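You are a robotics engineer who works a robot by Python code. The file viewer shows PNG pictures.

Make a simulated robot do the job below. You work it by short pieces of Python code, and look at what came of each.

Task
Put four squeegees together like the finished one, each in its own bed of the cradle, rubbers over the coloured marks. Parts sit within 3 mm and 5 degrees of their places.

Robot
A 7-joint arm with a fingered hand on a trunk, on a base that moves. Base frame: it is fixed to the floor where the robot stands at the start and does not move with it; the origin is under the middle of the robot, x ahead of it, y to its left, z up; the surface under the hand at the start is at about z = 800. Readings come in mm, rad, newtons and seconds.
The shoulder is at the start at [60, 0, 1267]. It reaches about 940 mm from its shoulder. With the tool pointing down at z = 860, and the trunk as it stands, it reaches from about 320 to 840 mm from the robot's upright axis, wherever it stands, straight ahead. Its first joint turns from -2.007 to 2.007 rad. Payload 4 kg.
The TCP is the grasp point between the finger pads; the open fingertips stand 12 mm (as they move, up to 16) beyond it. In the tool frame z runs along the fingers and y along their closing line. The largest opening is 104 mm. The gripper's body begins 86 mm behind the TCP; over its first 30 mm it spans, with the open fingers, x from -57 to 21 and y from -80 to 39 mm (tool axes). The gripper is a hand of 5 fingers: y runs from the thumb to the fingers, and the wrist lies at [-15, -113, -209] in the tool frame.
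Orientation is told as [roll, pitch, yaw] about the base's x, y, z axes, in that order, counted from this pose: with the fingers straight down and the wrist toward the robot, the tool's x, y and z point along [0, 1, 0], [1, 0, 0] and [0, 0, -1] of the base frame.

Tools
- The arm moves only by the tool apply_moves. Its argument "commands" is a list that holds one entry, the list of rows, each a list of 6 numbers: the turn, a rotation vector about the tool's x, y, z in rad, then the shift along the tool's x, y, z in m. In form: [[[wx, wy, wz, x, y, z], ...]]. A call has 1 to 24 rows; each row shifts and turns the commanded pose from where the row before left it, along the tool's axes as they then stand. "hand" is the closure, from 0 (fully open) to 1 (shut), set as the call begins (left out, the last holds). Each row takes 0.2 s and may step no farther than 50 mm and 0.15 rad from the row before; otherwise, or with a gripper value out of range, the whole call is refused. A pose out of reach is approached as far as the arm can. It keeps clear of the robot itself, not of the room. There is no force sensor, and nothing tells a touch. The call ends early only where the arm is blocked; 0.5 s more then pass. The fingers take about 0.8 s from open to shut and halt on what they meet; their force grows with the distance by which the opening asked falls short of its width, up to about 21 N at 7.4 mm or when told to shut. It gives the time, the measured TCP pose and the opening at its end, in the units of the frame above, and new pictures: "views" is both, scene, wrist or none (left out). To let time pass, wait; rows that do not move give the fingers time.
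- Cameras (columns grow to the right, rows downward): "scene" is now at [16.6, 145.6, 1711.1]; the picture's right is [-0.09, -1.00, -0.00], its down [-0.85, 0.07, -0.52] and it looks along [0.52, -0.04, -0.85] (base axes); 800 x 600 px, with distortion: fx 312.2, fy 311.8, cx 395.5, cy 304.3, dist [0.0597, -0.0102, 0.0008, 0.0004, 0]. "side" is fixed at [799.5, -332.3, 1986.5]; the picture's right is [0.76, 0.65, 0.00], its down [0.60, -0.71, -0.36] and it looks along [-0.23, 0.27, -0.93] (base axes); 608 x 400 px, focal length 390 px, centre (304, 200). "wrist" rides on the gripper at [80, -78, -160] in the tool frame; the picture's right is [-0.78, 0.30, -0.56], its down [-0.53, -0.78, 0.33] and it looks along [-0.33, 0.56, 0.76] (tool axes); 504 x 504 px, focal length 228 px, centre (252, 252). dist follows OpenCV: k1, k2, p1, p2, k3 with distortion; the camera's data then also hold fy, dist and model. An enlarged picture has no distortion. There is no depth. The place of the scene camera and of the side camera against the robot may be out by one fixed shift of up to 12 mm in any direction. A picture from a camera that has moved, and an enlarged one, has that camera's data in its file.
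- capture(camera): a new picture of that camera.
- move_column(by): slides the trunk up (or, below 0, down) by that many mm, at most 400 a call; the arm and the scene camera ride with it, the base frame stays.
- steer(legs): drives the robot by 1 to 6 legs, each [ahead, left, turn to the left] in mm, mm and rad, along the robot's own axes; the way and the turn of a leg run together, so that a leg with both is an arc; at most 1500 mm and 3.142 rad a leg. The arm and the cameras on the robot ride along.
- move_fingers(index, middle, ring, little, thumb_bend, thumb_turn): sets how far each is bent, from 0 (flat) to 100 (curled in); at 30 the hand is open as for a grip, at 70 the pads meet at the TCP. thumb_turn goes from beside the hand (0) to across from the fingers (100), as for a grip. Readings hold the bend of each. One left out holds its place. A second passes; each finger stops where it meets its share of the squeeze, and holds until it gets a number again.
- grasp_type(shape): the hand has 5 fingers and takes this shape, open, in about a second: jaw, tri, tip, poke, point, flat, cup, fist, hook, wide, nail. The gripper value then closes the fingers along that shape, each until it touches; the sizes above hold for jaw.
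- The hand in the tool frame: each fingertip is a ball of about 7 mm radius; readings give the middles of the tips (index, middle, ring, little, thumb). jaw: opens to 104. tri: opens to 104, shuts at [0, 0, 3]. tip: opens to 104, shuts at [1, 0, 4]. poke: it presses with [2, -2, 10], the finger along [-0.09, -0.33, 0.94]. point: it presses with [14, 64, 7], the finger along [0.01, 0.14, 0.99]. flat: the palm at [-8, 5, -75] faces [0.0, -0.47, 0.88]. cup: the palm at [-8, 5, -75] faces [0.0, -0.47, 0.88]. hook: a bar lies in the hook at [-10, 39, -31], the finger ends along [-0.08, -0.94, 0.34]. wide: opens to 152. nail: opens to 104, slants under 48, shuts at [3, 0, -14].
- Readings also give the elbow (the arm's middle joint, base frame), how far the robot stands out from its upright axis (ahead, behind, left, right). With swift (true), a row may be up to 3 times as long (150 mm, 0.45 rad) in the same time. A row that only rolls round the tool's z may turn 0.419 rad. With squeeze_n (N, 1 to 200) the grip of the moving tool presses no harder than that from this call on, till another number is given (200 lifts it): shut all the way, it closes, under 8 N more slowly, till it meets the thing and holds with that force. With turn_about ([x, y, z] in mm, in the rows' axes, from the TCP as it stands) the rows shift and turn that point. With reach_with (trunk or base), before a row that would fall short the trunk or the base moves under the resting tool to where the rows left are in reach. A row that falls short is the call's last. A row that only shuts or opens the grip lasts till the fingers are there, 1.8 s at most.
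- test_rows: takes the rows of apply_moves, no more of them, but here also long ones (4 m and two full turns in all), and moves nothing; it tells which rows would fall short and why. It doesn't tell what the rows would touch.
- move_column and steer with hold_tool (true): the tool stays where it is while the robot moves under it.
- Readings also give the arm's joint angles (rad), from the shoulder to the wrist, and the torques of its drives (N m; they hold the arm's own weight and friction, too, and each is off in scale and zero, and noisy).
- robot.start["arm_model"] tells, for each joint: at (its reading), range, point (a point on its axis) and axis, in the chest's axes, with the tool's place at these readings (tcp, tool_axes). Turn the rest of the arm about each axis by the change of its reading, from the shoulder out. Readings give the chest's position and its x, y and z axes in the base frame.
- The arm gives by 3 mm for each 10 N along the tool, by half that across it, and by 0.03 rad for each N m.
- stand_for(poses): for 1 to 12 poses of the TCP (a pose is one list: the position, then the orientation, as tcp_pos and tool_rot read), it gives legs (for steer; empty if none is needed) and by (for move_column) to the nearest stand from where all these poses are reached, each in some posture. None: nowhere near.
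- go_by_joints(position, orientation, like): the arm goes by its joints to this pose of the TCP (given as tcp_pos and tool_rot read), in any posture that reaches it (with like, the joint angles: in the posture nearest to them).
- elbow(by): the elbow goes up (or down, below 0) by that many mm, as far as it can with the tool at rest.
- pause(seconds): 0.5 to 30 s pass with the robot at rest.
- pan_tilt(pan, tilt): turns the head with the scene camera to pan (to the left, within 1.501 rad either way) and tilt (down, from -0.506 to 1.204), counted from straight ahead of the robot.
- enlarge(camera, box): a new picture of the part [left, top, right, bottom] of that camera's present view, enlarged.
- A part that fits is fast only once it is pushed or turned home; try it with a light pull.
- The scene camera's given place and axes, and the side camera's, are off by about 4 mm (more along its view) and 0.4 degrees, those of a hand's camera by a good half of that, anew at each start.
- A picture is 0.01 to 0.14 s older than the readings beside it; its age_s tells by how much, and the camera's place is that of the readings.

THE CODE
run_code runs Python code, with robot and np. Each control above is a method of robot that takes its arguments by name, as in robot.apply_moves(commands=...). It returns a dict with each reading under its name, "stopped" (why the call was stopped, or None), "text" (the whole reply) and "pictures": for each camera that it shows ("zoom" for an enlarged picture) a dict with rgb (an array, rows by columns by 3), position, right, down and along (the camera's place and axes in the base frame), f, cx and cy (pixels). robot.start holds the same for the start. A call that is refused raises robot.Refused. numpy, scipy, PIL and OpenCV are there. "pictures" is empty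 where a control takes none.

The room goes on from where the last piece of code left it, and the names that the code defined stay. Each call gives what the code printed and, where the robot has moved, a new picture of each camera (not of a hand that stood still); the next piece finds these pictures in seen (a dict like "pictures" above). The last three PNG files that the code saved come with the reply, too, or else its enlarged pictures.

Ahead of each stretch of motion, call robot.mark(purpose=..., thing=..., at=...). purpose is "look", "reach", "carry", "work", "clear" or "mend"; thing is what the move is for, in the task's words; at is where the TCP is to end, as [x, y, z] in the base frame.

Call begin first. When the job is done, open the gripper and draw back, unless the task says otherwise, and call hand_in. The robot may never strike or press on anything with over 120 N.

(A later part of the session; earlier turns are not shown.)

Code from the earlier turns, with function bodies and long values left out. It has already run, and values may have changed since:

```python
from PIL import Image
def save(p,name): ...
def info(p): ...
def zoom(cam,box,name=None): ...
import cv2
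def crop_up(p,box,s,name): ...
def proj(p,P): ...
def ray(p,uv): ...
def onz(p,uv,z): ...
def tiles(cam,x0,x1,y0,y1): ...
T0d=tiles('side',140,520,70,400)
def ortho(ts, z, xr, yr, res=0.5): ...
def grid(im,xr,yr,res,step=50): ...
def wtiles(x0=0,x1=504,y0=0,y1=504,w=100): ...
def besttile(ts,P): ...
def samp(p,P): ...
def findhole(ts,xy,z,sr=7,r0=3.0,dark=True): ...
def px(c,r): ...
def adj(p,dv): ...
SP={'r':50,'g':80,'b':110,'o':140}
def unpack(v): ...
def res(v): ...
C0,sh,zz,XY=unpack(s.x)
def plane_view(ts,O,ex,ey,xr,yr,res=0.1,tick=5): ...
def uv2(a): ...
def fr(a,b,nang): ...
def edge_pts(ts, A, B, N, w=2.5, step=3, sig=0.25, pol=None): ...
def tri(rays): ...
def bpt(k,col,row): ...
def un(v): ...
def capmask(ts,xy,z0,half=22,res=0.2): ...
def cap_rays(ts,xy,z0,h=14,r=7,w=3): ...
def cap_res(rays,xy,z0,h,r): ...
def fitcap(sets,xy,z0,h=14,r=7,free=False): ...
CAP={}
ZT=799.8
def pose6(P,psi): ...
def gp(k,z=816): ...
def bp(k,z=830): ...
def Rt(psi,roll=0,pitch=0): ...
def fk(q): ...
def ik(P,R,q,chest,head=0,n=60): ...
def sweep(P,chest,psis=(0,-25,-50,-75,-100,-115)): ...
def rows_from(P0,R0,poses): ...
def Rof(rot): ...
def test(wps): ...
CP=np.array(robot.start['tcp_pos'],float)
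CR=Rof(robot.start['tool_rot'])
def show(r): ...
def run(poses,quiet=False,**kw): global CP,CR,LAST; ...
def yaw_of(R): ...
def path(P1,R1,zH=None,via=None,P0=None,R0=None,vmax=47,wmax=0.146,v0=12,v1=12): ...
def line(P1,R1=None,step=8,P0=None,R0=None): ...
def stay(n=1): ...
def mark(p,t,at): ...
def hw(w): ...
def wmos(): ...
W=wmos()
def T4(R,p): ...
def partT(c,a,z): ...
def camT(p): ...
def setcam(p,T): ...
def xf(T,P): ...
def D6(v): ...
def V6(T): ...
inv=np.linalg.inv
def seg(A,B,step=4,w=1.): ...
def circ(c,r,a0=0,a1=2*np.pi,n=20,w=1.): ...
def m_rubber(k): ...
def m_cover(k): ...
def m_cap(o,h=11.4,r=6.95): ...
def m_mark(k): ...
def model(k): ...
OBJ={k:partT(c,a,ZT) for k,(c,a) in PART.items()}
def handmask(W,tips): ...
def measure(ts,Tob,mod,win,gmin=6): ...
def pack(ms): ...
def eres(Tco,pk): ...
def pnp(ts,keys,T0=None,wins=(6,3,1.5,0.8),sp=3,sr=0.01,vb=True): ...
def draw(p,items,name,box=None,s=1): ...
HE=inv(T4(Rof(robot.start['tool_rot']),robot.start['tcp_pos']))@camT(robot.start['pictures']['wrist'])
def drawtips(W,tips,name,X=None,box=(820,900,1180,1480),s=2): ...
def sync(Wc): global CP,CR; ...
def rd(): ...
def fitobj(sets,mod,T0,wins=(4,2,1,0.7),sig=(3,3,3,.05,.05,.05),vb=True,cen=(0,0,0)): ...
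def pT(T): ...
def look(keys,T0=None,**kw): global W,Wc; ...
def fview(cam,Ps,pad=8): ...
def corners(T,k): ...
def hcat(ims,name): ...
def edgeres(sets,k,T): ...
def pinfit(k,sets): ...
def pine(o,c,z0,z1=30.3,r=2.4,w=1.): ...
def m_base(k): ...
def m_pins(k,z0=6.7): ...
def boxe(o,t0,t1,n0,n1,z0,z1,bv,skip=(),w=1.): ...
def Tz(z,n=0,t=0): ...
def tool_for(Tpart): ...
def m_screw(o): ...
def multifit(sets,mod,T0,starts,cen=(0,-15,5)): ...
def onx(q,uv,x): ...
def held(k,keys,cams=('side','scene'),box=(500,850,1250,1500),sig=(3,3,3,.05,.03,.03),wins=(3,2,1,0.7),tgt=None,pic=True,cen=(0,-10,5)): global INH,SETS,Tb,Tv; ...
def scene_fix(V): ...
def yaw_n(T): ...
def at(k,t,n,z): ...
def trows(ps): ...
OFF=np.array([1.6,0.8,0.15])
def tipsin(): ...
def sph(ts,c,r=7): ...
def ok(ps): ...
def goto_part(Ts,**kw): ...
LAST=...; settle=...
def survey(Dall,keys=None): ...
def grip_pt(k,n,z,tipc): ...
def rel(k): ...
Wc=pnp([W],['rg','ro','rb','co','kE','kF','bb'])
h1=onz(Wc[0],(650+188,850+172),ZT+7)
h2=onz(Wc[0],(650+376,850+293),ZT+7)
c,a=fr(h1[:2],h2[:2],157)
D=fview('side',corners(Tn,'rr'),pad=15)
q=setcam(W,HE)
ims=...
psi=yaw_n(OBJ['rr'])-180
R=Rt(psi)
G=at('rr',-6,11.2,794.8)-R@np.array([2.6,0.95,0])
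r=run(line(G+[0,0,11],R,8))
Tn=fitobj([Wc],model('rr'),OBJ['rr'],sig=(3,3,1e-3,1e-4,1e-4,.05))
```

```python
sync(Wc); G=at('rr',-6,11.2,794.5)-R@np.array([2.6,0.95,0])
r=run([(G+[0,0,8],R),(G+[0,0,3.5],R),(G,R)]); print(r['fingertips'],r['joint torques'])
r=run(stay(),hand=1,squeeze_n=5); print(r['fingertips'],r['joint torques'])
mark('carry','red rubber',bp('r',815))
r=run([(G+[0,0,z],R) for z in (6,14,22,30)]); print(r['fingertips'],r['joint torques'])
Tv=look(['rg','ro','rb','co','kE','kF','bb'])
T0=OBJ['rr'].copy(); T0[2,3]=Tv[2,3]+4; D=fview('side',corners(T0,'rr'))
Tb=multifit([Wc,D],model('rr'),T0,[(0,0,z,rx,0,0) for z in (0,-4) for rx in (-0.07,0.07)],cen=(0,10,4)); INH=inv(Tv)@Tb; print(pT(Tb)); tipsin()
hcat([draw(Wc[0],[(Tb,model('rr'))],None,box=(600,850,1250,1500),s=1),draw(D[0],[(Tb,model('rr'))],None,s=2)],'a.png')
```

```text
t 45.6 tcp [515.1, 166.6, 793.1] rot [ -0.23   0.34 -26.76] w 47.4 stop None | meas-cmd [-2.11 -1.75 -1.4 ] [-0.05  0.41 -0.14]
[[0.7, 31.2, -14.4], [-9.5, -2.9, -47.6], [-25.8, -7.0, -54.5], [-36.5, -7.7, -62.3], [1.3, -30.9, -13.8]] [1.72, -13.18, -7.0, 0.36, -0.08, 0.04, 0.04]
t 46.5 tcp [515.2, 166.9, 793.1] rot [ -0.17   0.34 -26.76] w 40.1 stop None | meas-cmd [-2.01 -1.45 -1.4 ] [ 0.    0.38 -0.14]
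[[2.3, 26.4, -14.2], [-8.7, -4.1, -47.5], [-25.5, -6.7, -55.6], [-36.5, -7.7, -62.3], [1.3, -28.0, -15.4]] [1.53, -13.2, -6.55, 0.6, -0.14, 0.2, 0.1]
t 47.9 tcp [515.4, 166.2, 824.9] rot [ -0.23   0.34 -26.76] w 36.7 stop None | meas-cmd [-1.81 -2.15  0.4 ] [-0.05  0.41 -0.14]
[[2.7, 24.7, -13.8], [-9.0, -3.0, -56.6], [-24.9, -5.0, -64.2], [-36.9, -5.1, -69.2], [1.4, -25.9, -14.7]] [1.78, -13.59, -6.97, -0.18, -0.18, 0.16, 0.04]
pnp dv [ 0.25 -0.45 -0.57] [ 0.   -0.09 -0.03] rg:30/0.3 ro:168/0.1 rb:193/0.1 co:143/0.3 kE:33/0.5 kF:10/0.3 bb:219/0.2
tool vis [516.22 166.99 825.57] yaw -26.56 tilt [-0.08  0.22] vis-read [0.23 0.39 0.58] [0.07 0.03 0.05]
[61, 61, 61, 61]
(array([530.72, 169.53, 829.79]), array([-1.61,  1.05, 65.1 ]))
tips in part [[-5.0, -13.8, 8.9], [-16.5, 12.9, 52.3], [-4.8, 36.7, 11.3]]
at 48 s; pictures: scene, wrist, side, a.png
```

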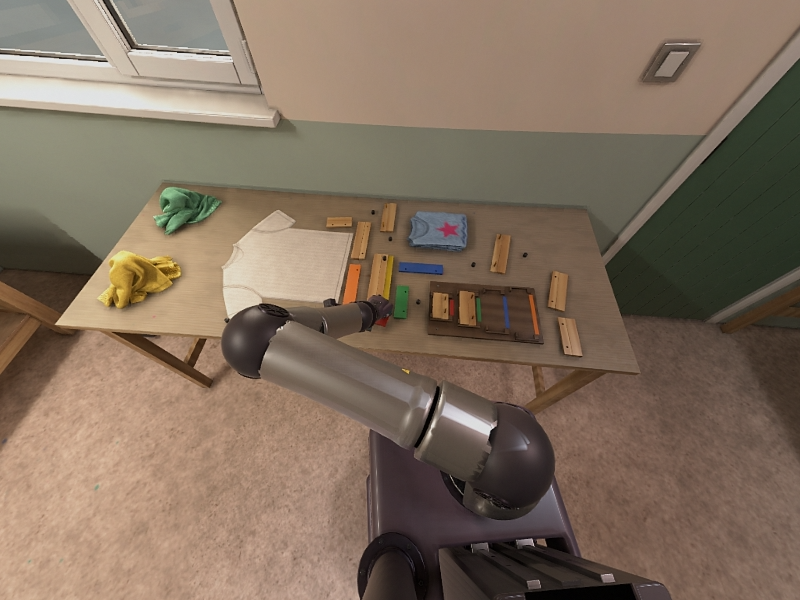

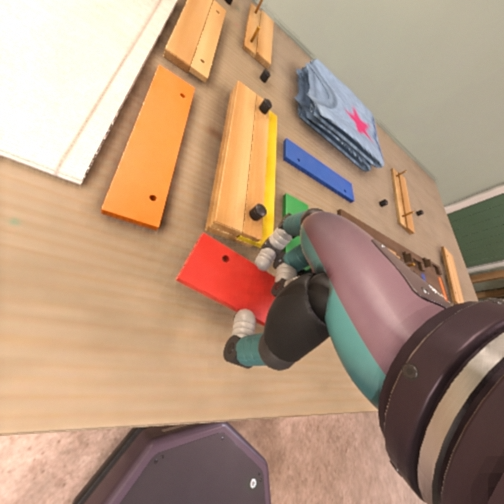

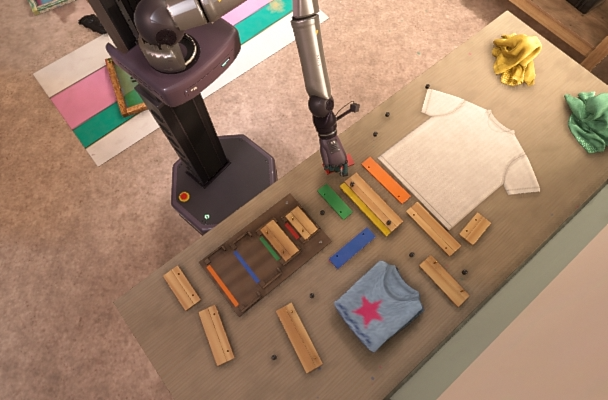

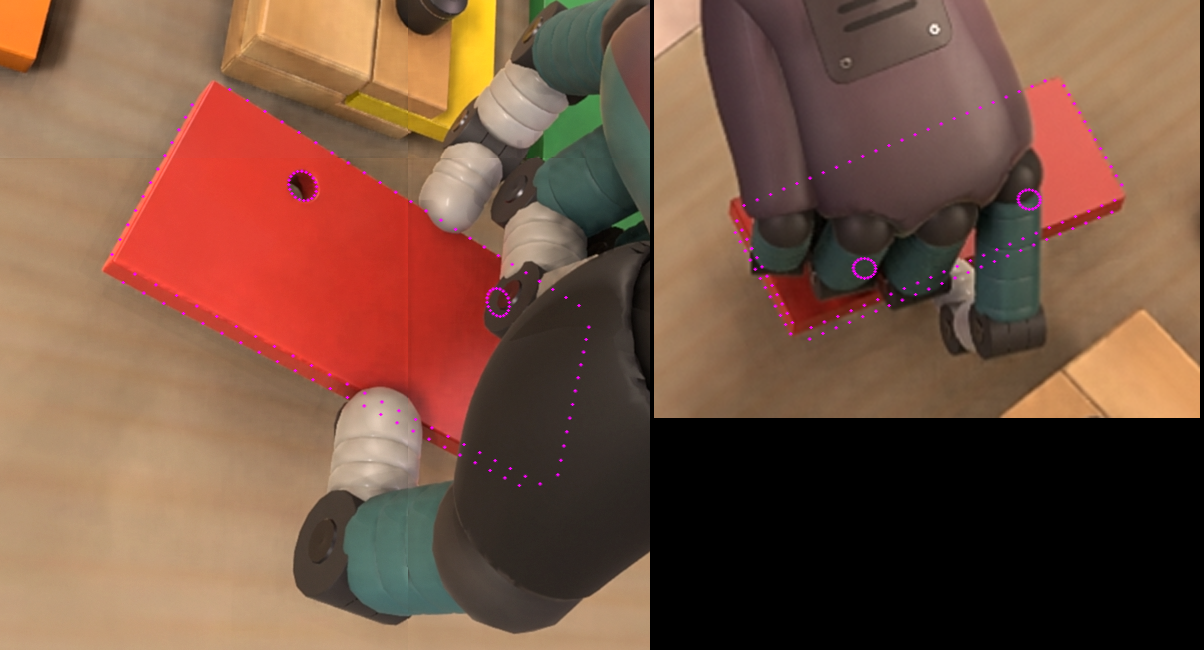

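```python
def hand_caps(tips):
    C=[]; tips=np.array(tips)+OFF
    for i,xk in enumerate((12,-8,-28,-45)):
        t=tips[i]; M=np.array([xk,36,-82 if i<3 else -90])
        if t[2]>-30:
            f=np.clip((3.5-t[2])/18,0,1); Dp=t+(1-f)*np.array([0,6.5,-13.5])+f*np.array([0,11,-10]); Pp=Dp+(1-f)*np.array([0,8,-18])+f*np.array([0,16,-17])
        else: Pp=np.array([t[0],29,-33-3*i*(i>1)]); Dp=np.array([t[0],0,-35-3*i*(i>1)])
        C+=[(t,Dp,9),(Dp,Pp,12.5),(Pp,M,13)]
    t=tips[4]; f=np.clip((3-t[2])/17,0,1); IP=t+(1-f)*np.array([0,-8,-23])+f*np.array([0,-23,-16])
    C+=[(t,(t+IP)/2,10),((t+IP)/2,IP,12),(IP,IP,15),(IP,np.array([3,-45,-75]),14),(np.array([0,-40,-75]),np.array([-5,-35,-105]),21)]
    return C,[(np.array([x,28,-88]),np.array([x*0.6-6,-35,-130]),21) for x in (6,-17,-41)]+[(np.array([-15,-35,-130]),np.array([-15,-113,-209]),43),(np.array([80,-78,-160]),np.array([90,-95,-185]),28)]
def addmask(p,T,body=True):
    M=np.zeros(p['rgb'].shape[:2],np.uint8); a,b=hand_caps(LAST['fingertips'])
    for A,B,r in a+(b if body else []):
        for f in np.linspace(0,1,12):
            P=xf(T,A+(B-A)*f); d=(P-p['position'])@p['along']
            if d>40: u=proj(p,P); cv2.circle(M,(int(u[0]),int(u[1])),int(r*p['f']/d),255,-1)
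    p['mask']=M; return p
def handmask(W,tips):
    q=addmask(setcam(W,HE),np.eye(4),False); M=q['mask']
    poly=np.array([(1195,880),(1270,815),(1500,900),(1800,1130),(2016,1150),(2016,2016),(1580,2016),(1500,1650),(1400,1520),(1300,1350),(1140,1440),(1090,1440),(1050,1340),(1080,1200),(1190,1080)])
    cv2.fillPoly(M,[poly],255); return M
def showmask(p):
    q=dict(p); im=p['rgb'].copy(); c,_=cv2.findContours(p['mask'],cv2.RETR_EXTERNAL,cv2.CHAIN_APPROX_NONE); cv2.drawContours(im,c,-1,(0,255,0),1); q['rgb']=im; return q
Wc[0]['mask']=handmask(W,LAST['fingertips']); D=[addmask(p,Tv) for p in D]
Tb=multifit([Wc,D],model('rr'),Tb,[(0,0,z,rx,ry,0) for z in (0,-2) for rx in (0,0.05) for ry in (-.05,0,0.05)],cen=(0,10,4)); INH=inv(Tv)@Tb; print(pT(Tb)); tipsin()
Tb=fitobj([Wc,D],model('rr'),Tb,wins=(1,.7),cen=(0,10,4))
hcat([draw(showmask(Wc[0]),[(Tb,model('rr'))],None,box=(600,850,1250,1500),s=1),draw(showmask(D[0]),[(Tb,model('rr'))],None,s=2.5)],'a.png')
```

```text
[50, 50, 50, 50, 50, 50, 50, 50, 50, 50, 50, 50]
(array([530.35, 169.53, 830.32]), array([-1.6 ,  2.11, 64.46]))
tips in part [[-4.8, -14.2, 8.2], [-17.5, 12.4, 51.5], [-5.3, 36.4, 10.7]]
fit dv [0.02 0.07 0.16] [ 0.04  0.25 -0.12] sd [0.13 0.37 0.71] [0.77 1.11 0.62] ['69/0.2', '30/0.1']
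at 48 s; pictures: a.png
```

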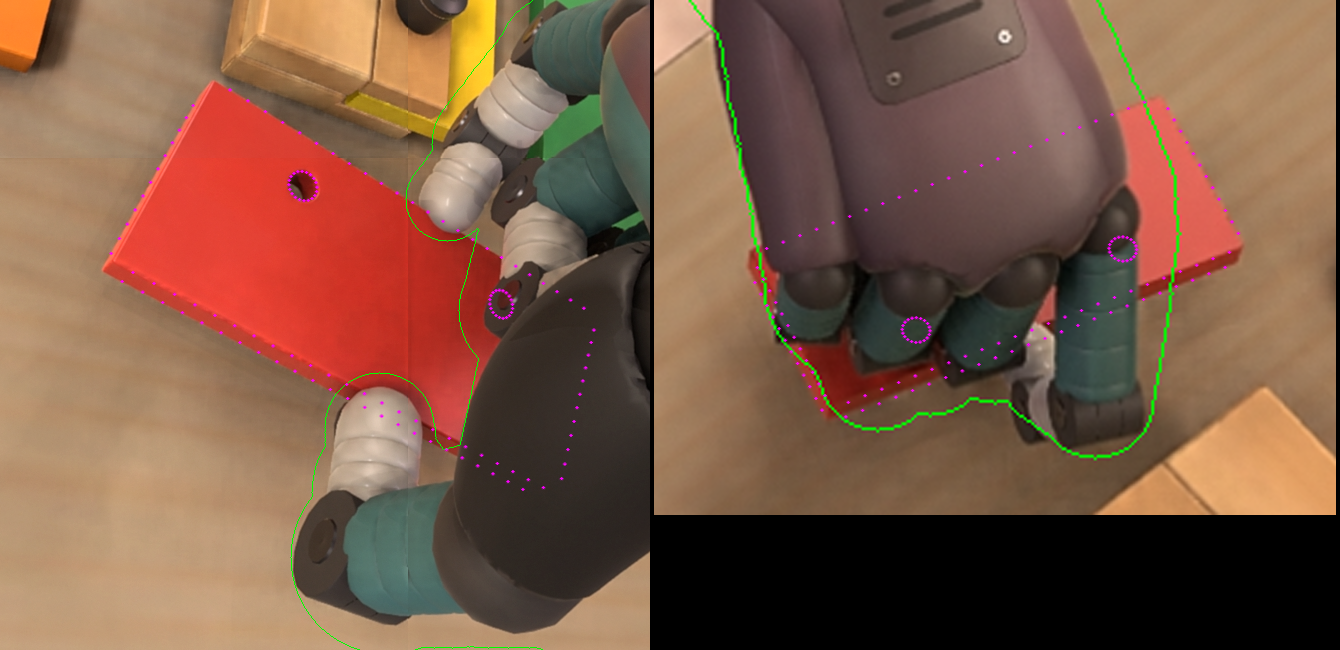

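```python
sync(Wc); INH=inv(Tv)@Tb
def held(k,keys,cams=('side','scene'),box=(500,850,1250,1500),sig=(3,3,3,.06,.06,.05),wins=(3,2,1,0.7),tgt=None,pic=True,cen=(0,-10,5),starts=None,extra=[]):
    global Tv,Tb,INH,SETS
    Tv=look(keys); T0=Tv@INH; SETS=[Wc]
    for c in cams:
        V=fview(c,corners(T0,k) if k[0]!='k' else [T0[:3,3]])
        if c=='scene': V=scene_fix(V)
        SETS.append([addmask(p,Tv) for p in V])
    if starts: T0=multifit(SETS,model(k),T0,starts,cen=cen); wins=(1.5,1,.7)
    Tb=fitobj(SETS,model(k),T0,wins=wins,sig=sig,cen=cen); INH=inv(Tv)@Tb; sync(Wc)
    if tgt is not None:
        print('rel. to target',pT(inv(tgt)@Tb))
        if k[0] in 'rc': print('holes rel pins',(xf(inv(tgt)@Tb,[[s*SP[k[1]]/2,0,0 if k[0]=='r' else 3.5] for s in (1,-1)])-[[s*SP[k[1]]/2,0,0] for s in (1,-1)]).round(2).tolist())
    it=[(Tb,model(k))]+extra
    if pic: hcat([draw(Wc[0],it,None,box=box,s=0.8)]+[draw(besttile(V,Tb[:3,3])[0],it,None,s=1.4 if k[0]!='k' else 3) for V in SETS[1:]],'a.png')
B=OBJ['br']; P,R=tool_for(B@Tz(37))
mark('carry','red rubber',tool_for(B@Tz(10))[0])
ps=path(P,R,zH=875,v0=12,v1=6); print(len(ps))
if ok(ps+line(*tool_for(B@Tz(10)),30,P,R)):
    r=run(ps); print(r['fingertips'],r['joint angles'])
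    held('rr',['bg','mg','mb','mo','s1','s2','kD','rg','ro','rb','kC','kB','co'],tgt=B,cen=(0,10,4),box=(600,850,1250,1500),extra=[(B,m_pins('r'))]); tipsin()
```

```text
15
t 51.5 tcp [556.2, -79.3, 835.1] rot [ 1.78  1.55 78.61] w 36.1 stop None | meas-cmd [-1.16  2.61 -4.57] [ 0.13 -0.42 -0.17]
[[2.7, 24.7, -13.8], [-9.0, -3.0, -56.6], [-24.9, -5.0, -64.2], [-36.9, -5.1, -69.2], [2.2, -26.0, -14.3]] [-0.293, 1.958, -1.419, 1.216, -0.84, -1.778, 0.771]
pnp dv [3.67 0.61 1.82] [ 0.08 -0.19 -0.17] bg:135/0.2 mg:68/0.3 s2:24/0.2 kD:26/0.2 rg:100/0.2 ro:175/0.2 kC:34/0.6 kB:34/0.7 co:220/0.1
tool vis [558.12 -78.66 835.8 ] yaw 78.78 tilt [-0.98  2.03] vis-read [3.53 1.01 0.07] [-0.07  0.1   0.24]
pnp dv [-0.19 -0.04  0.19] [-0.    0.02 -0.01] mr:6/1.2 mg:68/0.1 mb:88/0.0 mo:108/0.1 kH:34/0.2 bo:32/0.2 cb:151/0.0 rb:135/0.1 rg:28/0.9
fit dv [ 0.1  -0.09  0.51] [ 0.94  0.57 -1.12] sd [0.12 0.2  0.43] [0.5  0.67 0.35] ['69/0.2', '16/0.1', '66/0.1']
rel. to target (array([-0.27, -3.32, 33.5 ]), array([ 0.53,  0.94, -1.12]))
holes rel pins [[-0.28, -3.81, 33.09], [-0.26, -2.84, 33.91]]
tips in part [[-4.5, -14.2, 7.9], [-18.3, 12.8, 50.5], [-5.2, 36.5, 9.1]]
at 52 s; pictures: scene, wrist, side, a.png
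```

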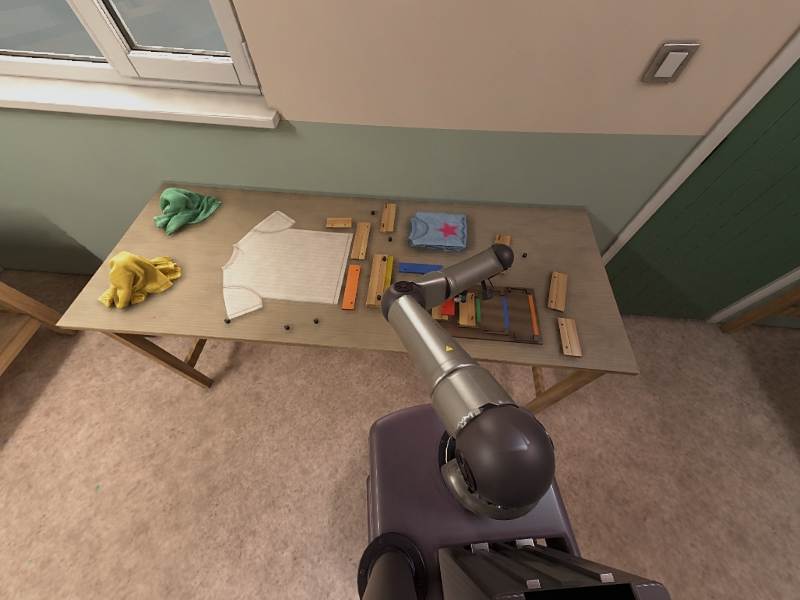

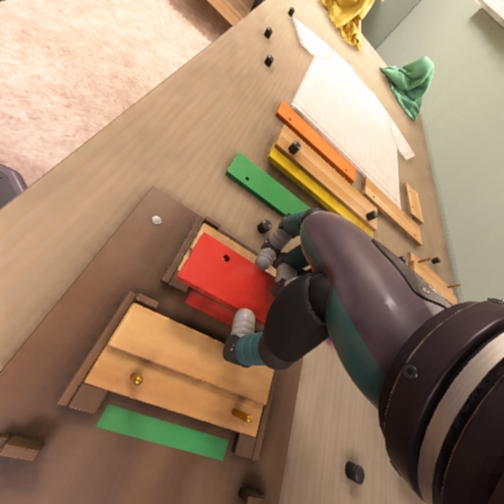

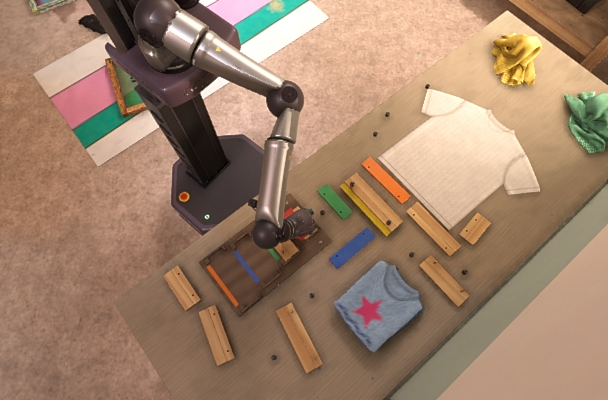

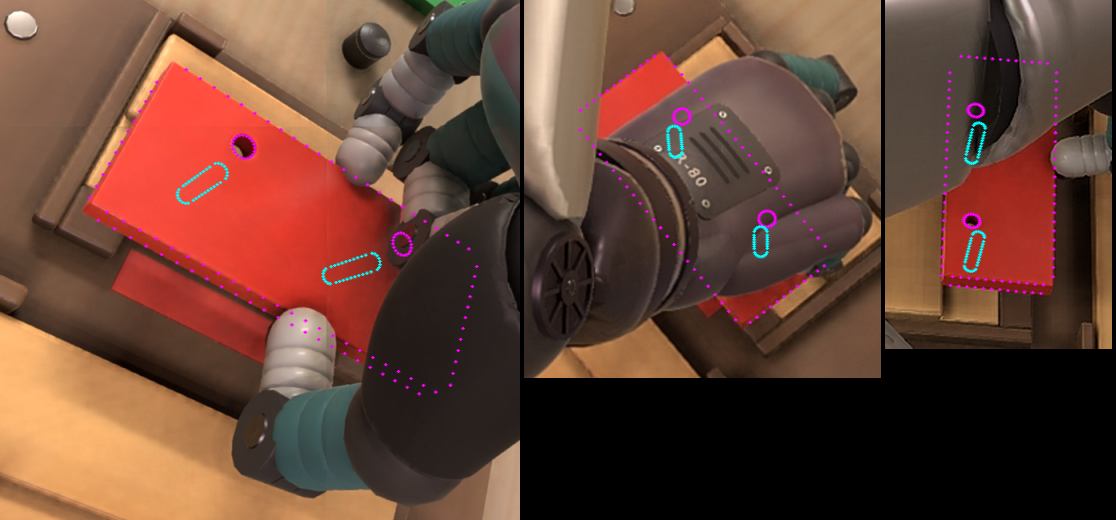

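```python
RK=['bg','mg','mb','mo','s1','s2','kD','rg','ro','rb','kC','kB','co']
ok([tool_for(B@Tz(z)) for z in (33,25,15,9)])
r=goto_part([B@Tz(33.3),B@Tz(32.5)]); print(r['joint angles'],r['elbow'])
held('rr',RK,tgt=B,cen=(0,10,4),box=(600,850,1250,1500),extra=[(B,m_pins('r'))])
```

```text
t 52.9 tcp [555.7, -84.2, 834.9] rot [ 2.86  1.09 79.58] w 36.1 stop None | meas-cmd [-1.73 -2.51  0.35] [-0.24  0.17 -0.34]
[-0.264, 1.958, -1.429, 1.18, -0.857, -1.792, 0.773] [372.7, 85.3, 1138.0]
pnp dv [ 2.55 -0.94  0.86] [ 0.05 -0.12 -0.18] bg:133/0.2 mg:68/0.3 s2:24/0.2 kD:27/0.2 rg:99/0.2 ro:177/0.3 kC:34/0.5 kB:34/0.7 co:219/0.1
tool vis [558.1  -83.41 835.72] yaw 79.77 tilt [-0.49  3.01] vis-read [1.86 1.73 0.85] [-0.07  0.02  0.21]
pnp dv [-0.25 -0.05  0.11] [-0.01  0.01 -0.01] mg:68/0.1 mb:88/0.0 mo:108/0.1 kH:34/0.2 bo:30/0.1 cb:151/0.0 rb:129/0.1 kD:7/1.1 rg:13/0.4
fit dv [-0.   -0.02  0.01] [ 0.07  0.09 -0.01] sd [0.11 0.21 0.42] [0.5  0.68 0.36] ['68/0.2', '17/0.1', '68/0.1']
rel. to target (array([-1.02,  1.51, 33.65]), array([ 0.26, -0.04, -0.16]))
holes rel pins [[-1.02, 1.44, 33.67], [-1.02, 1.58, 33.63]]
at 53 s; pictures: scene, wrist, side, a.png
```

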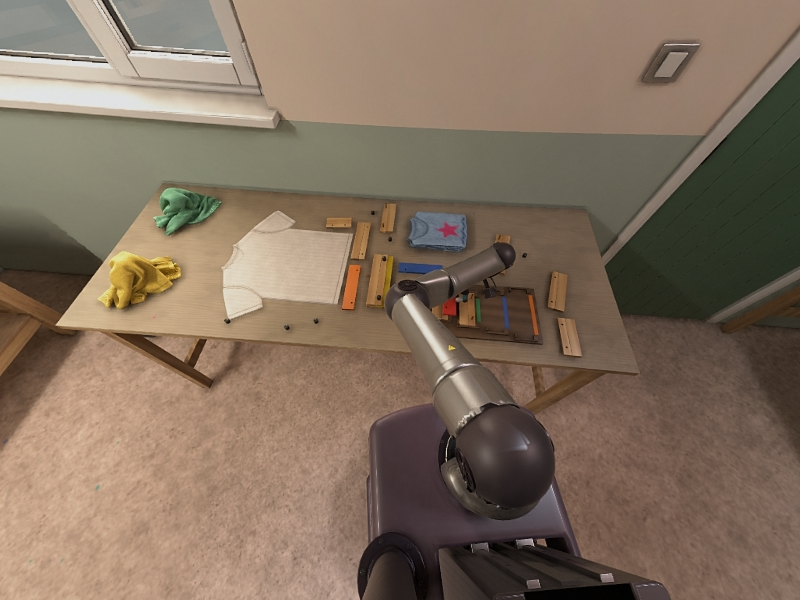

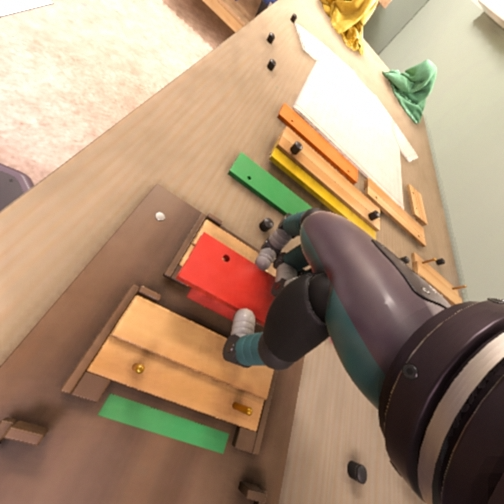

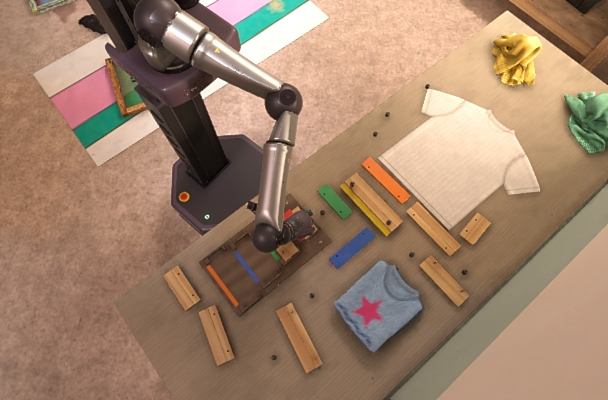

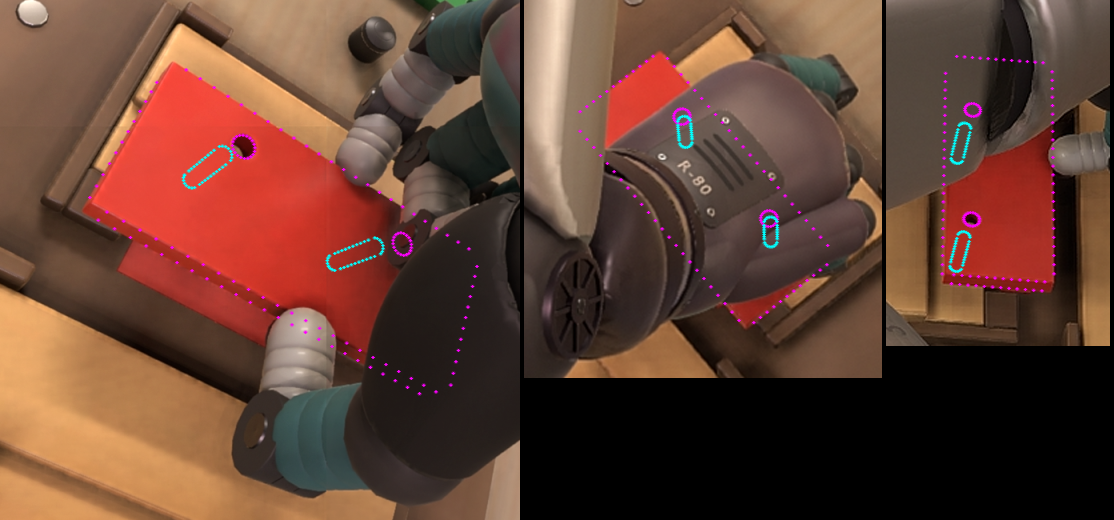

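```python
def shift(d,R=None): return (CP+np.asarray(d,float),CR if R is None else R)
def corr(B,z,g=1.0):
    # translation only: bring the part's origin over B's at height z
    e=(inv(B)@Tb)[:3,3]; return B[:3,:3]@np.array([-g*e[0],-g*e[1],z-e[2]])
r=run([shift(corr(B,32.6,0.9)),shift(corr(B,31,0.9))]); print(r['joint angles'])
held('rr',RK,tgt=B,cen=(0,10,4),box=(600,850,1250,1500),extra=[(B,m_pins('r'))])
```

```text
t 53.8 tcp [555.6, -82.7, 832.0] rot [ 2.86  1.09 79.58] w 36.1 stop None | meas-cmd [-1.84 -0.79 -1.07] [-0.07  0.01 -0.18]
[-0.271, 1.969, -1.436, 1.18, -0.84, -1.794, 0.78]
pnp dv [ 2.69 -0.9   1.02] [ 0.01 -0.03 -0.29] bg:132/0.3 mg:68/0.3 s2:24/0.3 kD:23/0.3 rg:97/0.2 ro:180/0.3 kC:34/0.7 kB:34/0.7 co:219/0.1
tool vis [557.82 -81.02 832.92] yaw 79.78 tilt [-0.49  3.03] vis-read [2.41 1.72 0.93] [-0.11 -0.11  0.25]
pnp dv [-0.19 -0.43 -0.  ] [-0.02  0.01 -0.  ] mr:7/2.1 mg:68/0.1 mb:88/0.0 mo:108/0.1 kH:34/0.1 bo:30/0.1 cb:151/0.0 rb:143/0.1 rg:28/0.8
fit dv [-0.03 -0.07 -0.11] [-0.03 -0.2   0.12] sd [0.11 0.23 0.46] [0.49 0.73 0.39] ['68/0.2', '17/0.1', '66/0.1']
rel. to target (array([-0.31, -0.86, 30.75]), array([ 0.23, -0.27, -0.02]))
holes rel pins [[-0.31, -0.87, 30.86], [-0.31, -0.85, 30.63]]
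at 54 s; pictures: scene, wrist, side, a.png
```

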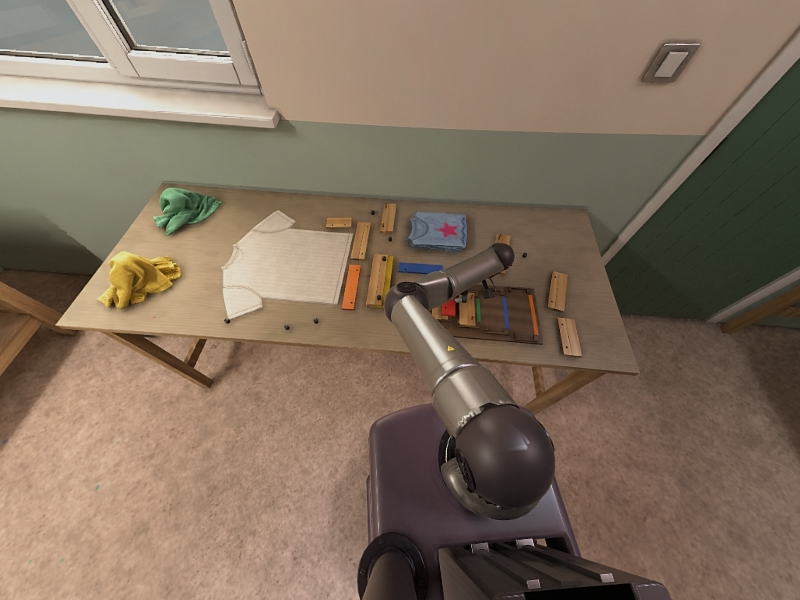

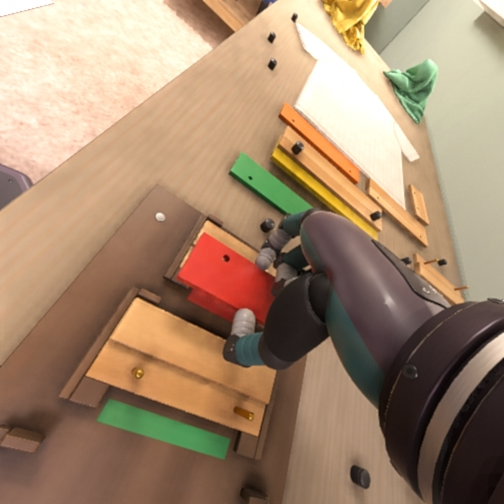

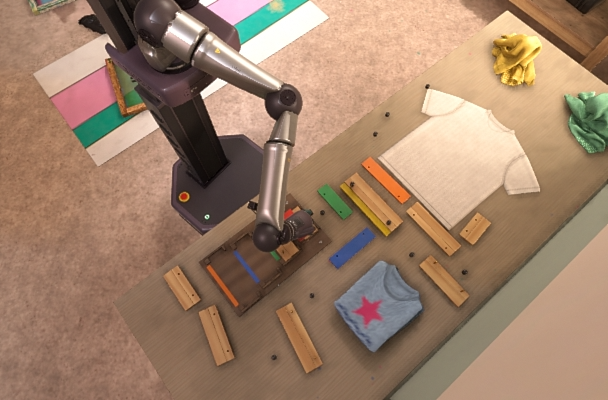

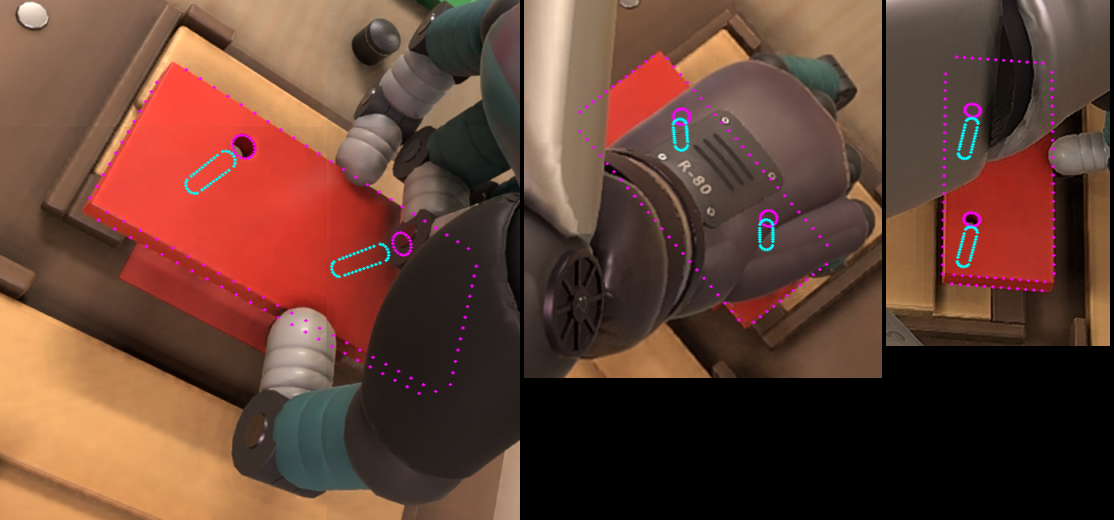

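```python
r=run([shift(corr(B,29,0.35)),shift(corr(B,27,0.35)),shift(corr(B,24.5,0.35))]); print(r['joint angles'],r['fingertips'][::4])
held('rr',RK,tgt=B,cen=(0,10,4),box=(600,850,1250,1500),extra=[(B,m_pins('r'))]); tipsin()
```

```text
t 54.7 tcp [555.3, -80.9, 825.3] rot [ 2.86  1.09 79.58] w 36.1 stop None | meas-cmd [-2.36  0.39 -1.37] [-0.07 -0.01 -0.2 ]
[-0.267, 1.976, -1.431, 1.171, -0.838, -1.784, 0.777] [[2.7, 24.7, -13.8], [2.2, -26.0, -14.3]]
pnp dv [ 1.89 -0.78  2.2 ] [ 0.08 -0.17 -0.14] bg:131/0.3 mg:68/0.3 s2:24/0.3 kD:19/0.3 rg:97/0.2 ro:194/0.3 kC:33/0.6 kB:34/0.7 co:219/0.1
tool vis [556.92 -81.22 827.17] yaw 79.79 tilt [-0.51  3.  ] vis-read [ 1.68  2.17 -0.69] [-0.05  0.09  0.21]
pnp dv [-0.26 -0.11  0.07] [-0.01  0.01 -0.01] mr:10/2.1 mg:68/0.1 mb:88/0.1 mo:108/0.1 kH:34/0.2 bo:29/0.2 cb:151/0.0 rb:160/0.1 rg:13/1.0
fit dv [0.01 0.04 0.01] [-0.13  0.37 -0.13] sd [0.11 0.22 0.44] [0.49 0.73 0.38] ['68/0.2', '16/0.2', '65/0.1']
rel. to target (array([ 0.51, -0.47, 25.03]), array([ 0.11,  0.14, -0.14]))
holes rel pins [[0.51, -0.53, 24.97], [0.51, -0.41, 25.09]]
tips in part [[-4.5, -14.2, 8.0], [-18.5, 12.8, 50.5], [-5.2, 36.5, 9.2]]
at 55 s; pictures: scene, wrist, side, a.png
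```

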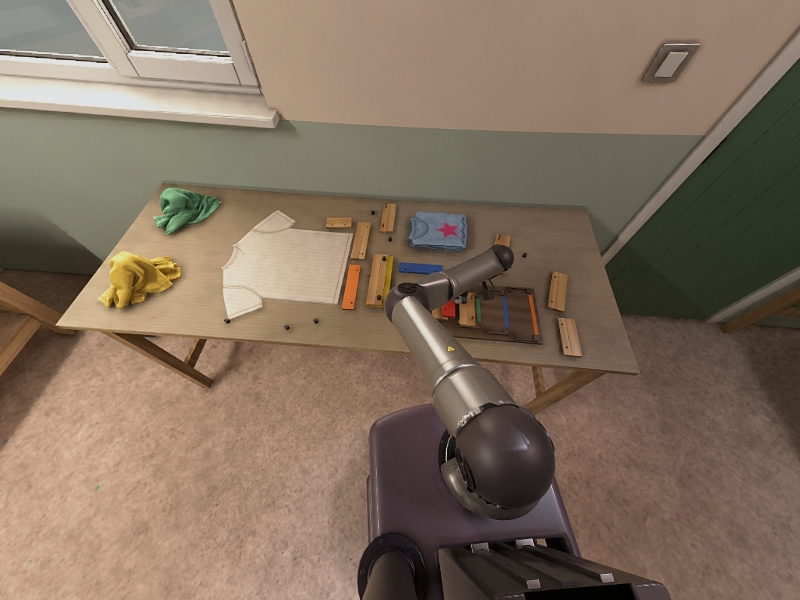

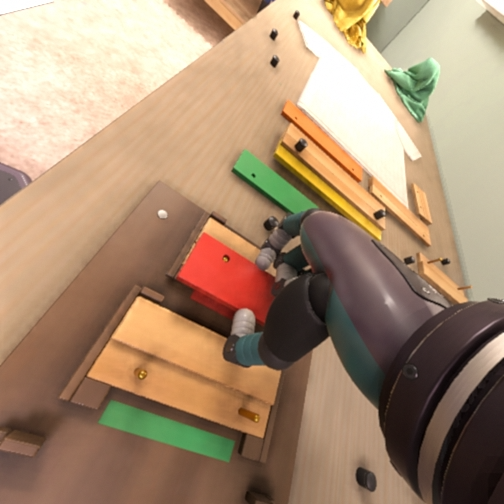

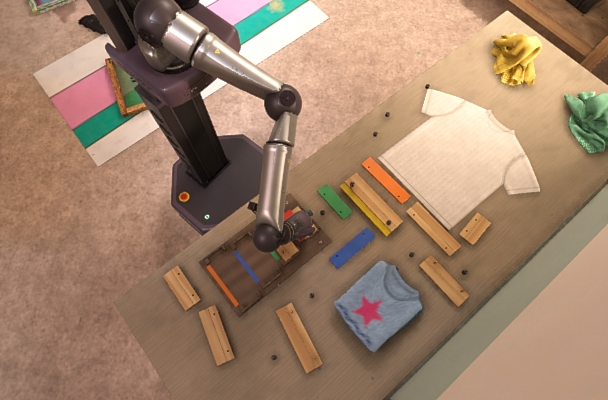

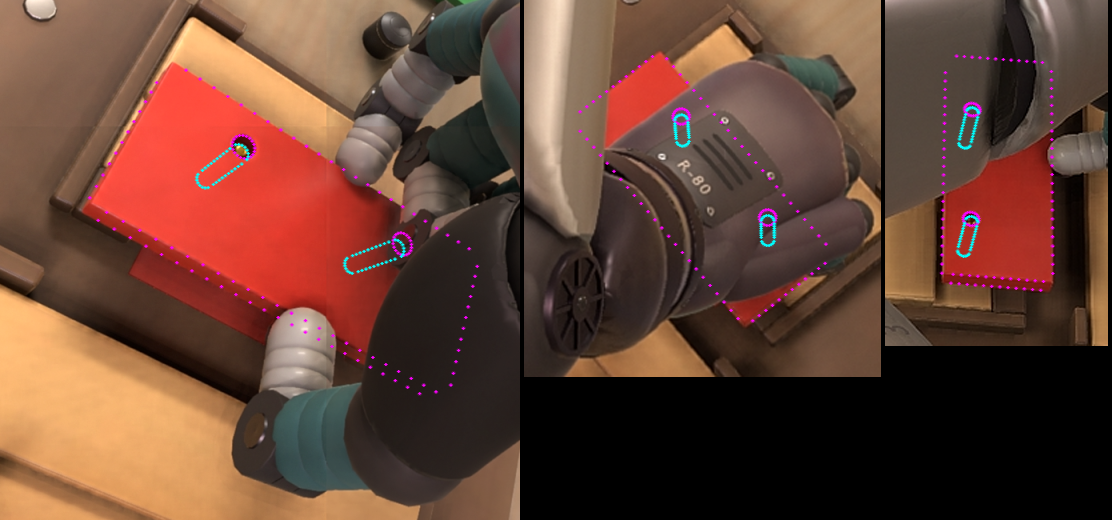

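```python
ps=[shift(corr(B,z,0.3)) for z in (20,15,11)]
if ok(ps):
    r=run(ps); print(r['joint angles'],r['fingertips'][::4])
    mark('clear','red rubber',CP+[0,0,60])
    r=run(stay(),hand=hw(48)); print(r['fingertips'][::4])
    ps=path([500,-130,930],20,zH=930,v0=10,v1=20); print(len(ps))
    if ok(ps): r=run(ps); print(r['joint angles'],r['elbow'])
OBJ['rr']=OBJ['br']@Tz(6.8)
ims=settle('rr')
col=adj(zoom('side',[150,80,250,200]),C0['d'])
hcat(ims+[col['rgb']],'a.png')
```

```text
t 55.6 tcp [555.7, -82.0, 812.4] rot [ 2.86  0.92 79.58] w 36.3 stop None | meas-cmd [-1.34 -0.62 -0.75] [ 0.11 -0.02 -0.21]
[-0.253, 1.991, -1.421, 1.14, -0.833, -1.758, 0.775] [[2.7, 24.7, -13.8], [2.2, -26.0, -14.3]]
t 56.7 tcp [554.1, -84.3, 813.9] rot [ 2.86  1.03 79.64] w 46.8 stop None | meas-cmd [-2.94 -2.92  0.75] [ 0.    0.   -0.15]
[[1.5, 30.9, -14.1], [1.4, -31.8, -14.8]]
10
t 59.2 tcp [495.4, -130.7, 929.8] rot [ 0.06 -0.11 20.  ] w 47.3 stop None | meas-cmd [-4.6 -0.7 -0.2] [ 0.09 -0.09 -0.  ]
[-0.419, 1.595, -1.18, 1.915, -0.791, -1.464, 1.115] [379.4, 140.3, 1262.7]
pnp dv [-0.19 -0.11  0.32] [-0.    0.02 -0.01] mg:40/0.1 mb:74/0.0 mo:81/0.1 s1:8/0.9 s2:8/1.2 kG:9/0.4 kH:34/0.2 bo:95/0.2 cb:149/0.0 rb:31/0.9
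fit dv [-0.05 -0.06  0.52] [ 0.99  0.16 -0.07] sd [0.19 0.18 0.36] [1.99 0.59 0.22] ['98/0.4', '99/0.2']
rr rel (array([-0.01,  0.55,  7.32]), array([ 0.99,  0.16, -0.08]))
rr flat (array([-0.09,  0.45,  6.8 ]), array([-0.  , -0.  , -0.01]))
at 59 s; pictures: scene, wrist, side, a.png
```

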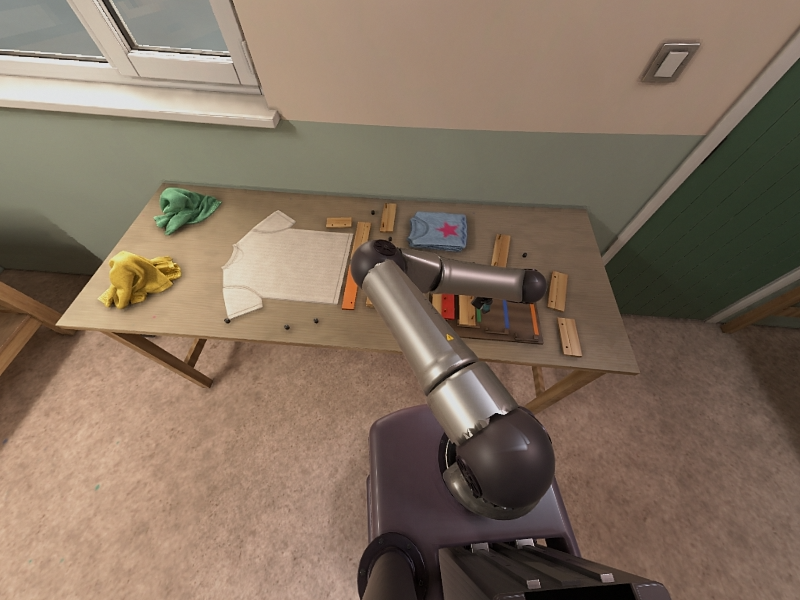

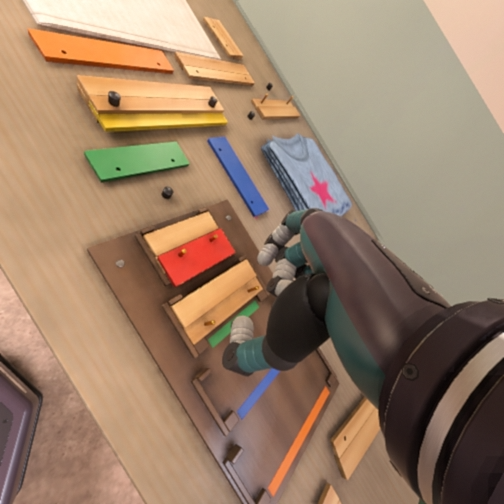

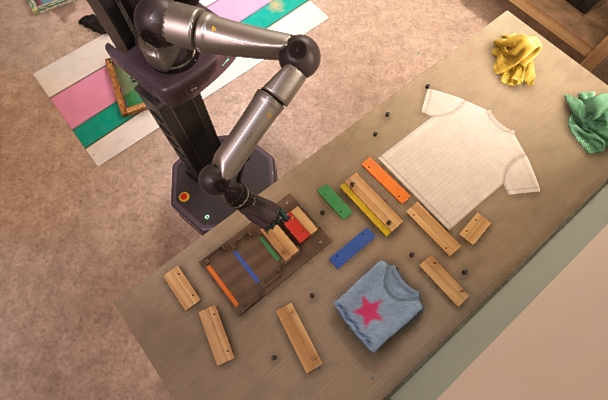

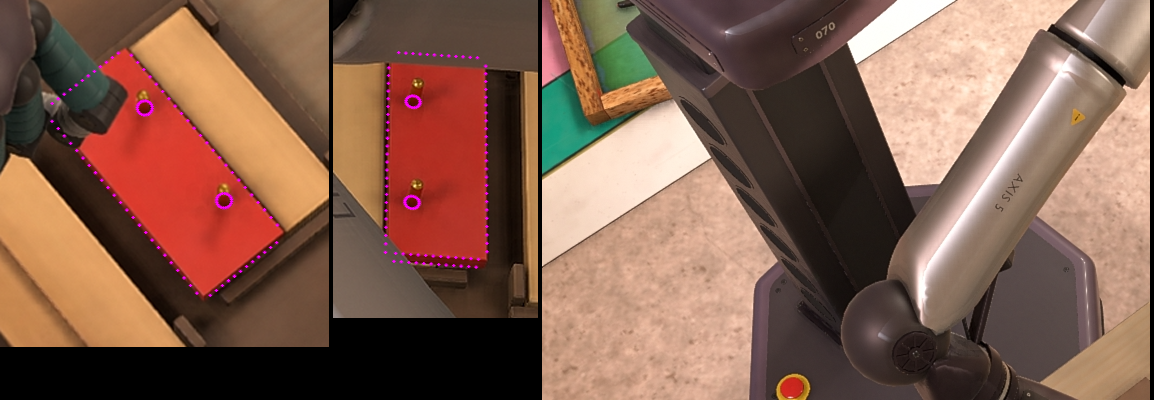

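```python
o=col['position']; dl=ray(col,(170+30,150))[:2]; dr=ray(col,(335,115))[:2]
# o+a*dl=(x,-w), o+b*dr=(x,w)
M=np.array([[dl[0],0,-1,0],[dl[1],0,0,1],[0,dr[0],-1,0],[0,dr[1],0,-1]]); print('column front x, half width',np.linalg.solve(M,-np.r_[o[:2],o[:2]])[2:])
def wrist_of(P,psi): return np.asarray(P)+Rt(psi)@np.array([-15,-113,-209.])
TASKS={'bo-112':(gp('bo',812),-112),'bo68':(gp('bo',812),68),'bb80':(gp('bb',812),80),'bb80up':(gp('bb',880),80),'cr':(gp('cr',812),-3),'co80':(gp('co',812),80),'co-100':(gp('co',812),-100),'cg':(gp('cg',812),-102),'cg78':(gp('cg',812),78),'cb':(gp('cb',812),-115),'cb65':(gp('cb',812),65),
'rg80':(gp('rg',795),80),'rg-100':(gp('rg',795),-100),'ro80':(gp('ro',795),81),'ro-100':(gp('ro',795),-99),'rb':(gp('rb',795),-10),'F':([*CAP['F'],812],10),'A':([*CAP['A'],812],60),'Bo80':(bp('o'),80),'Br80':(bp('r'),80),'Br-100':(bp('r'),-100),'Bb-100':(bp('b'),-100)}
for ch in ([270,0,1167],[250,0,1117],[300,0,1217]):
    print(ch,{k:int(np.linalg.norm(wrist_of(*v)-np.array(ch)-[59,0,0])) for k,v in TASKS.items()})
Image.fromarray(np.zeros((8,8,3),np.uint8)).save('a.png')
```

```text
column front x, half width [-30.7   80.11]
[270, 0, 1167] {'bo-112': 532, 'bo68': 611, 'bb80': 680, 'bb80up': 669, 'cr': 626, 'co80': 574, 'co-100': 657, 'cg': 367, 'cg78': 576, 'cb': 482, 'cb65': 633, 'rg80': 304, 'rg-100': 362, 'ro80': 396, 'ro-100': 520, 'rb': 326, 'F': 623, 'A': 592, 'Bo80': 480, 'Br80': 304, 'Br-100': 270, 'Bb-100': 262}
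[250, 0, 1117] {'bo-112': 538, 'bo68': 615, 'bb80': 691, 'bb80up': 685, 'cr': 634, 'co80': 583, 'co-100': 665, 'cg': 356, 'cg78': 568, 'cb': 482, 'cb65': 631, 'rg80': 299, 'rg-100': 358, 'ro80': 396, 'ro-100': 521, 'rb': 323, 'F': 632, 'A': 588, 'Bo80': 477, 'Br80': 303, 'Br-100': 268, 'Bb-100': 258}
[300, 0, 1217] {'bo-112': 522, 'bo68': 606, 'bb80': 664, 'bb80up': 647, 'cr': 614, 'co80': 561, 'co-100': 645, 'cg': 384, 'cg78': 588, 'cb': 483, 'cb65': 637, 'rg80': 311, 'rg-100': 367, 'ro80': 395, 'ro-100': 520, 'rb': 330, 'F': 608, 'A': 597, 'Bo80': 486, 'Br80': 309, 'Br-100': 274, 'Bb-100': 270}
at 59 s; pictures: a.png
```

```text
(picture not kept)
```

```python
mark('reach','base of the blue squeegee',gp('bb',811))
LAST=robot.steer(legs=[[270,0,0]]); print(LAST['stopped'],LAST['tcp_pos'],LAST['tool_rot'],LAST['robot x, y, heading'],LAST['chest position'])
LAST=robot.grasp_type(shape='tri')
Tv=look(['bb','rb','rg','ro','co','cr','kE','kF','kD','bo','kG'],wins=(10,6,3,1.5,.8)); sync(Wc)
psi=yaw_n(OBJ['bb']); R=Rt(psi); G=at('bb',1,-15,810.3)
ps=path(G+[0,0,135],psi); print(len(ps)); ok(ps)
Image.fromarray(np.zeros((8,8,3),np.uint8)).save('a.png')
```

```text
None [765.7, -127.1, 929.1] [0.0, 0.001, 0.358] [268.5, -0.1, 0.01] [271.4, 2.0, 1269.4]
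pnp dv [ 0.85 -0.43 -0.09] [-0.03 -0.11 -0.13] bb:225/0.2 rb:142/0.3 co:210/0.0 cr:150/0.1 kE:34/0.2 kF:34/0.3 bo:192/0.2 kG:10/0.1
tool vis [ 766.76 -127.12  929.91] yaw 20.66 tilt [ 0.04 -0.08] vis-read [ 0.41 -0.09  0.51] [-0.04  0.12  0.12]
9
at 65 s; pictures: scene, wrist, side, a.png
```

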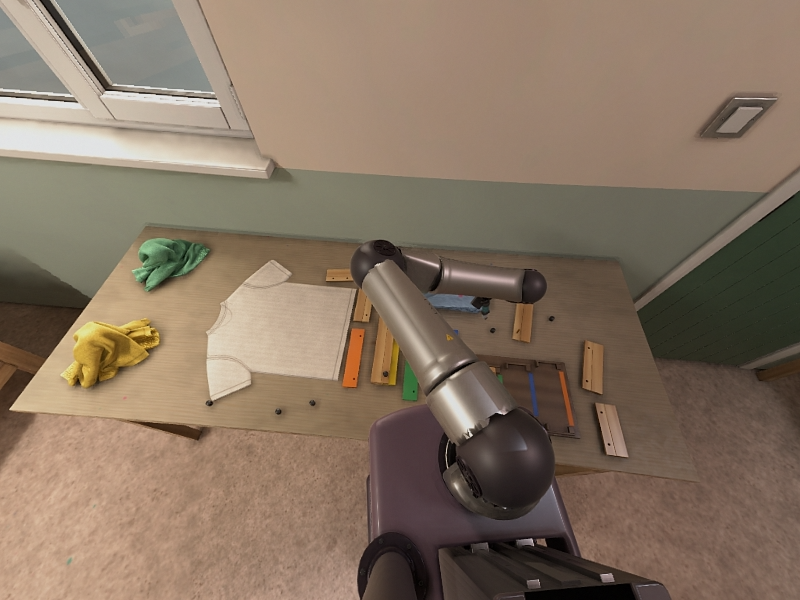

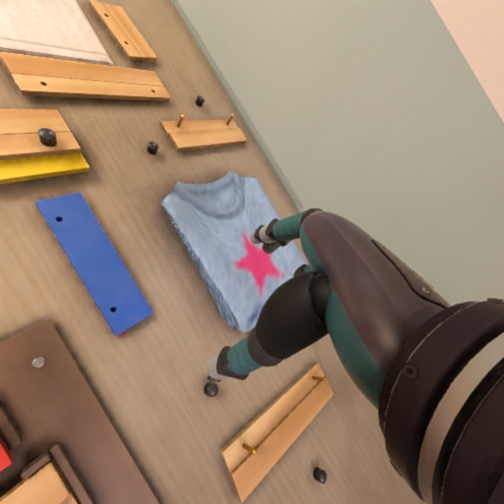

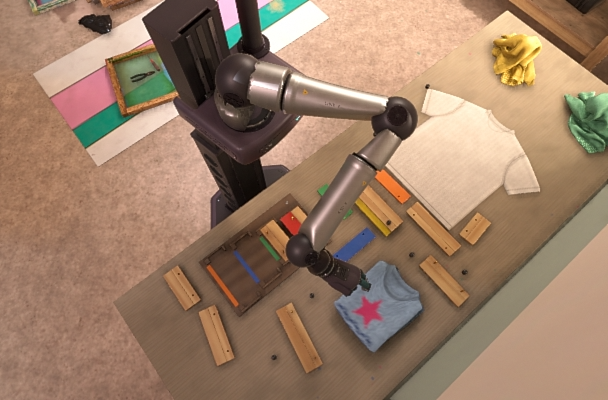

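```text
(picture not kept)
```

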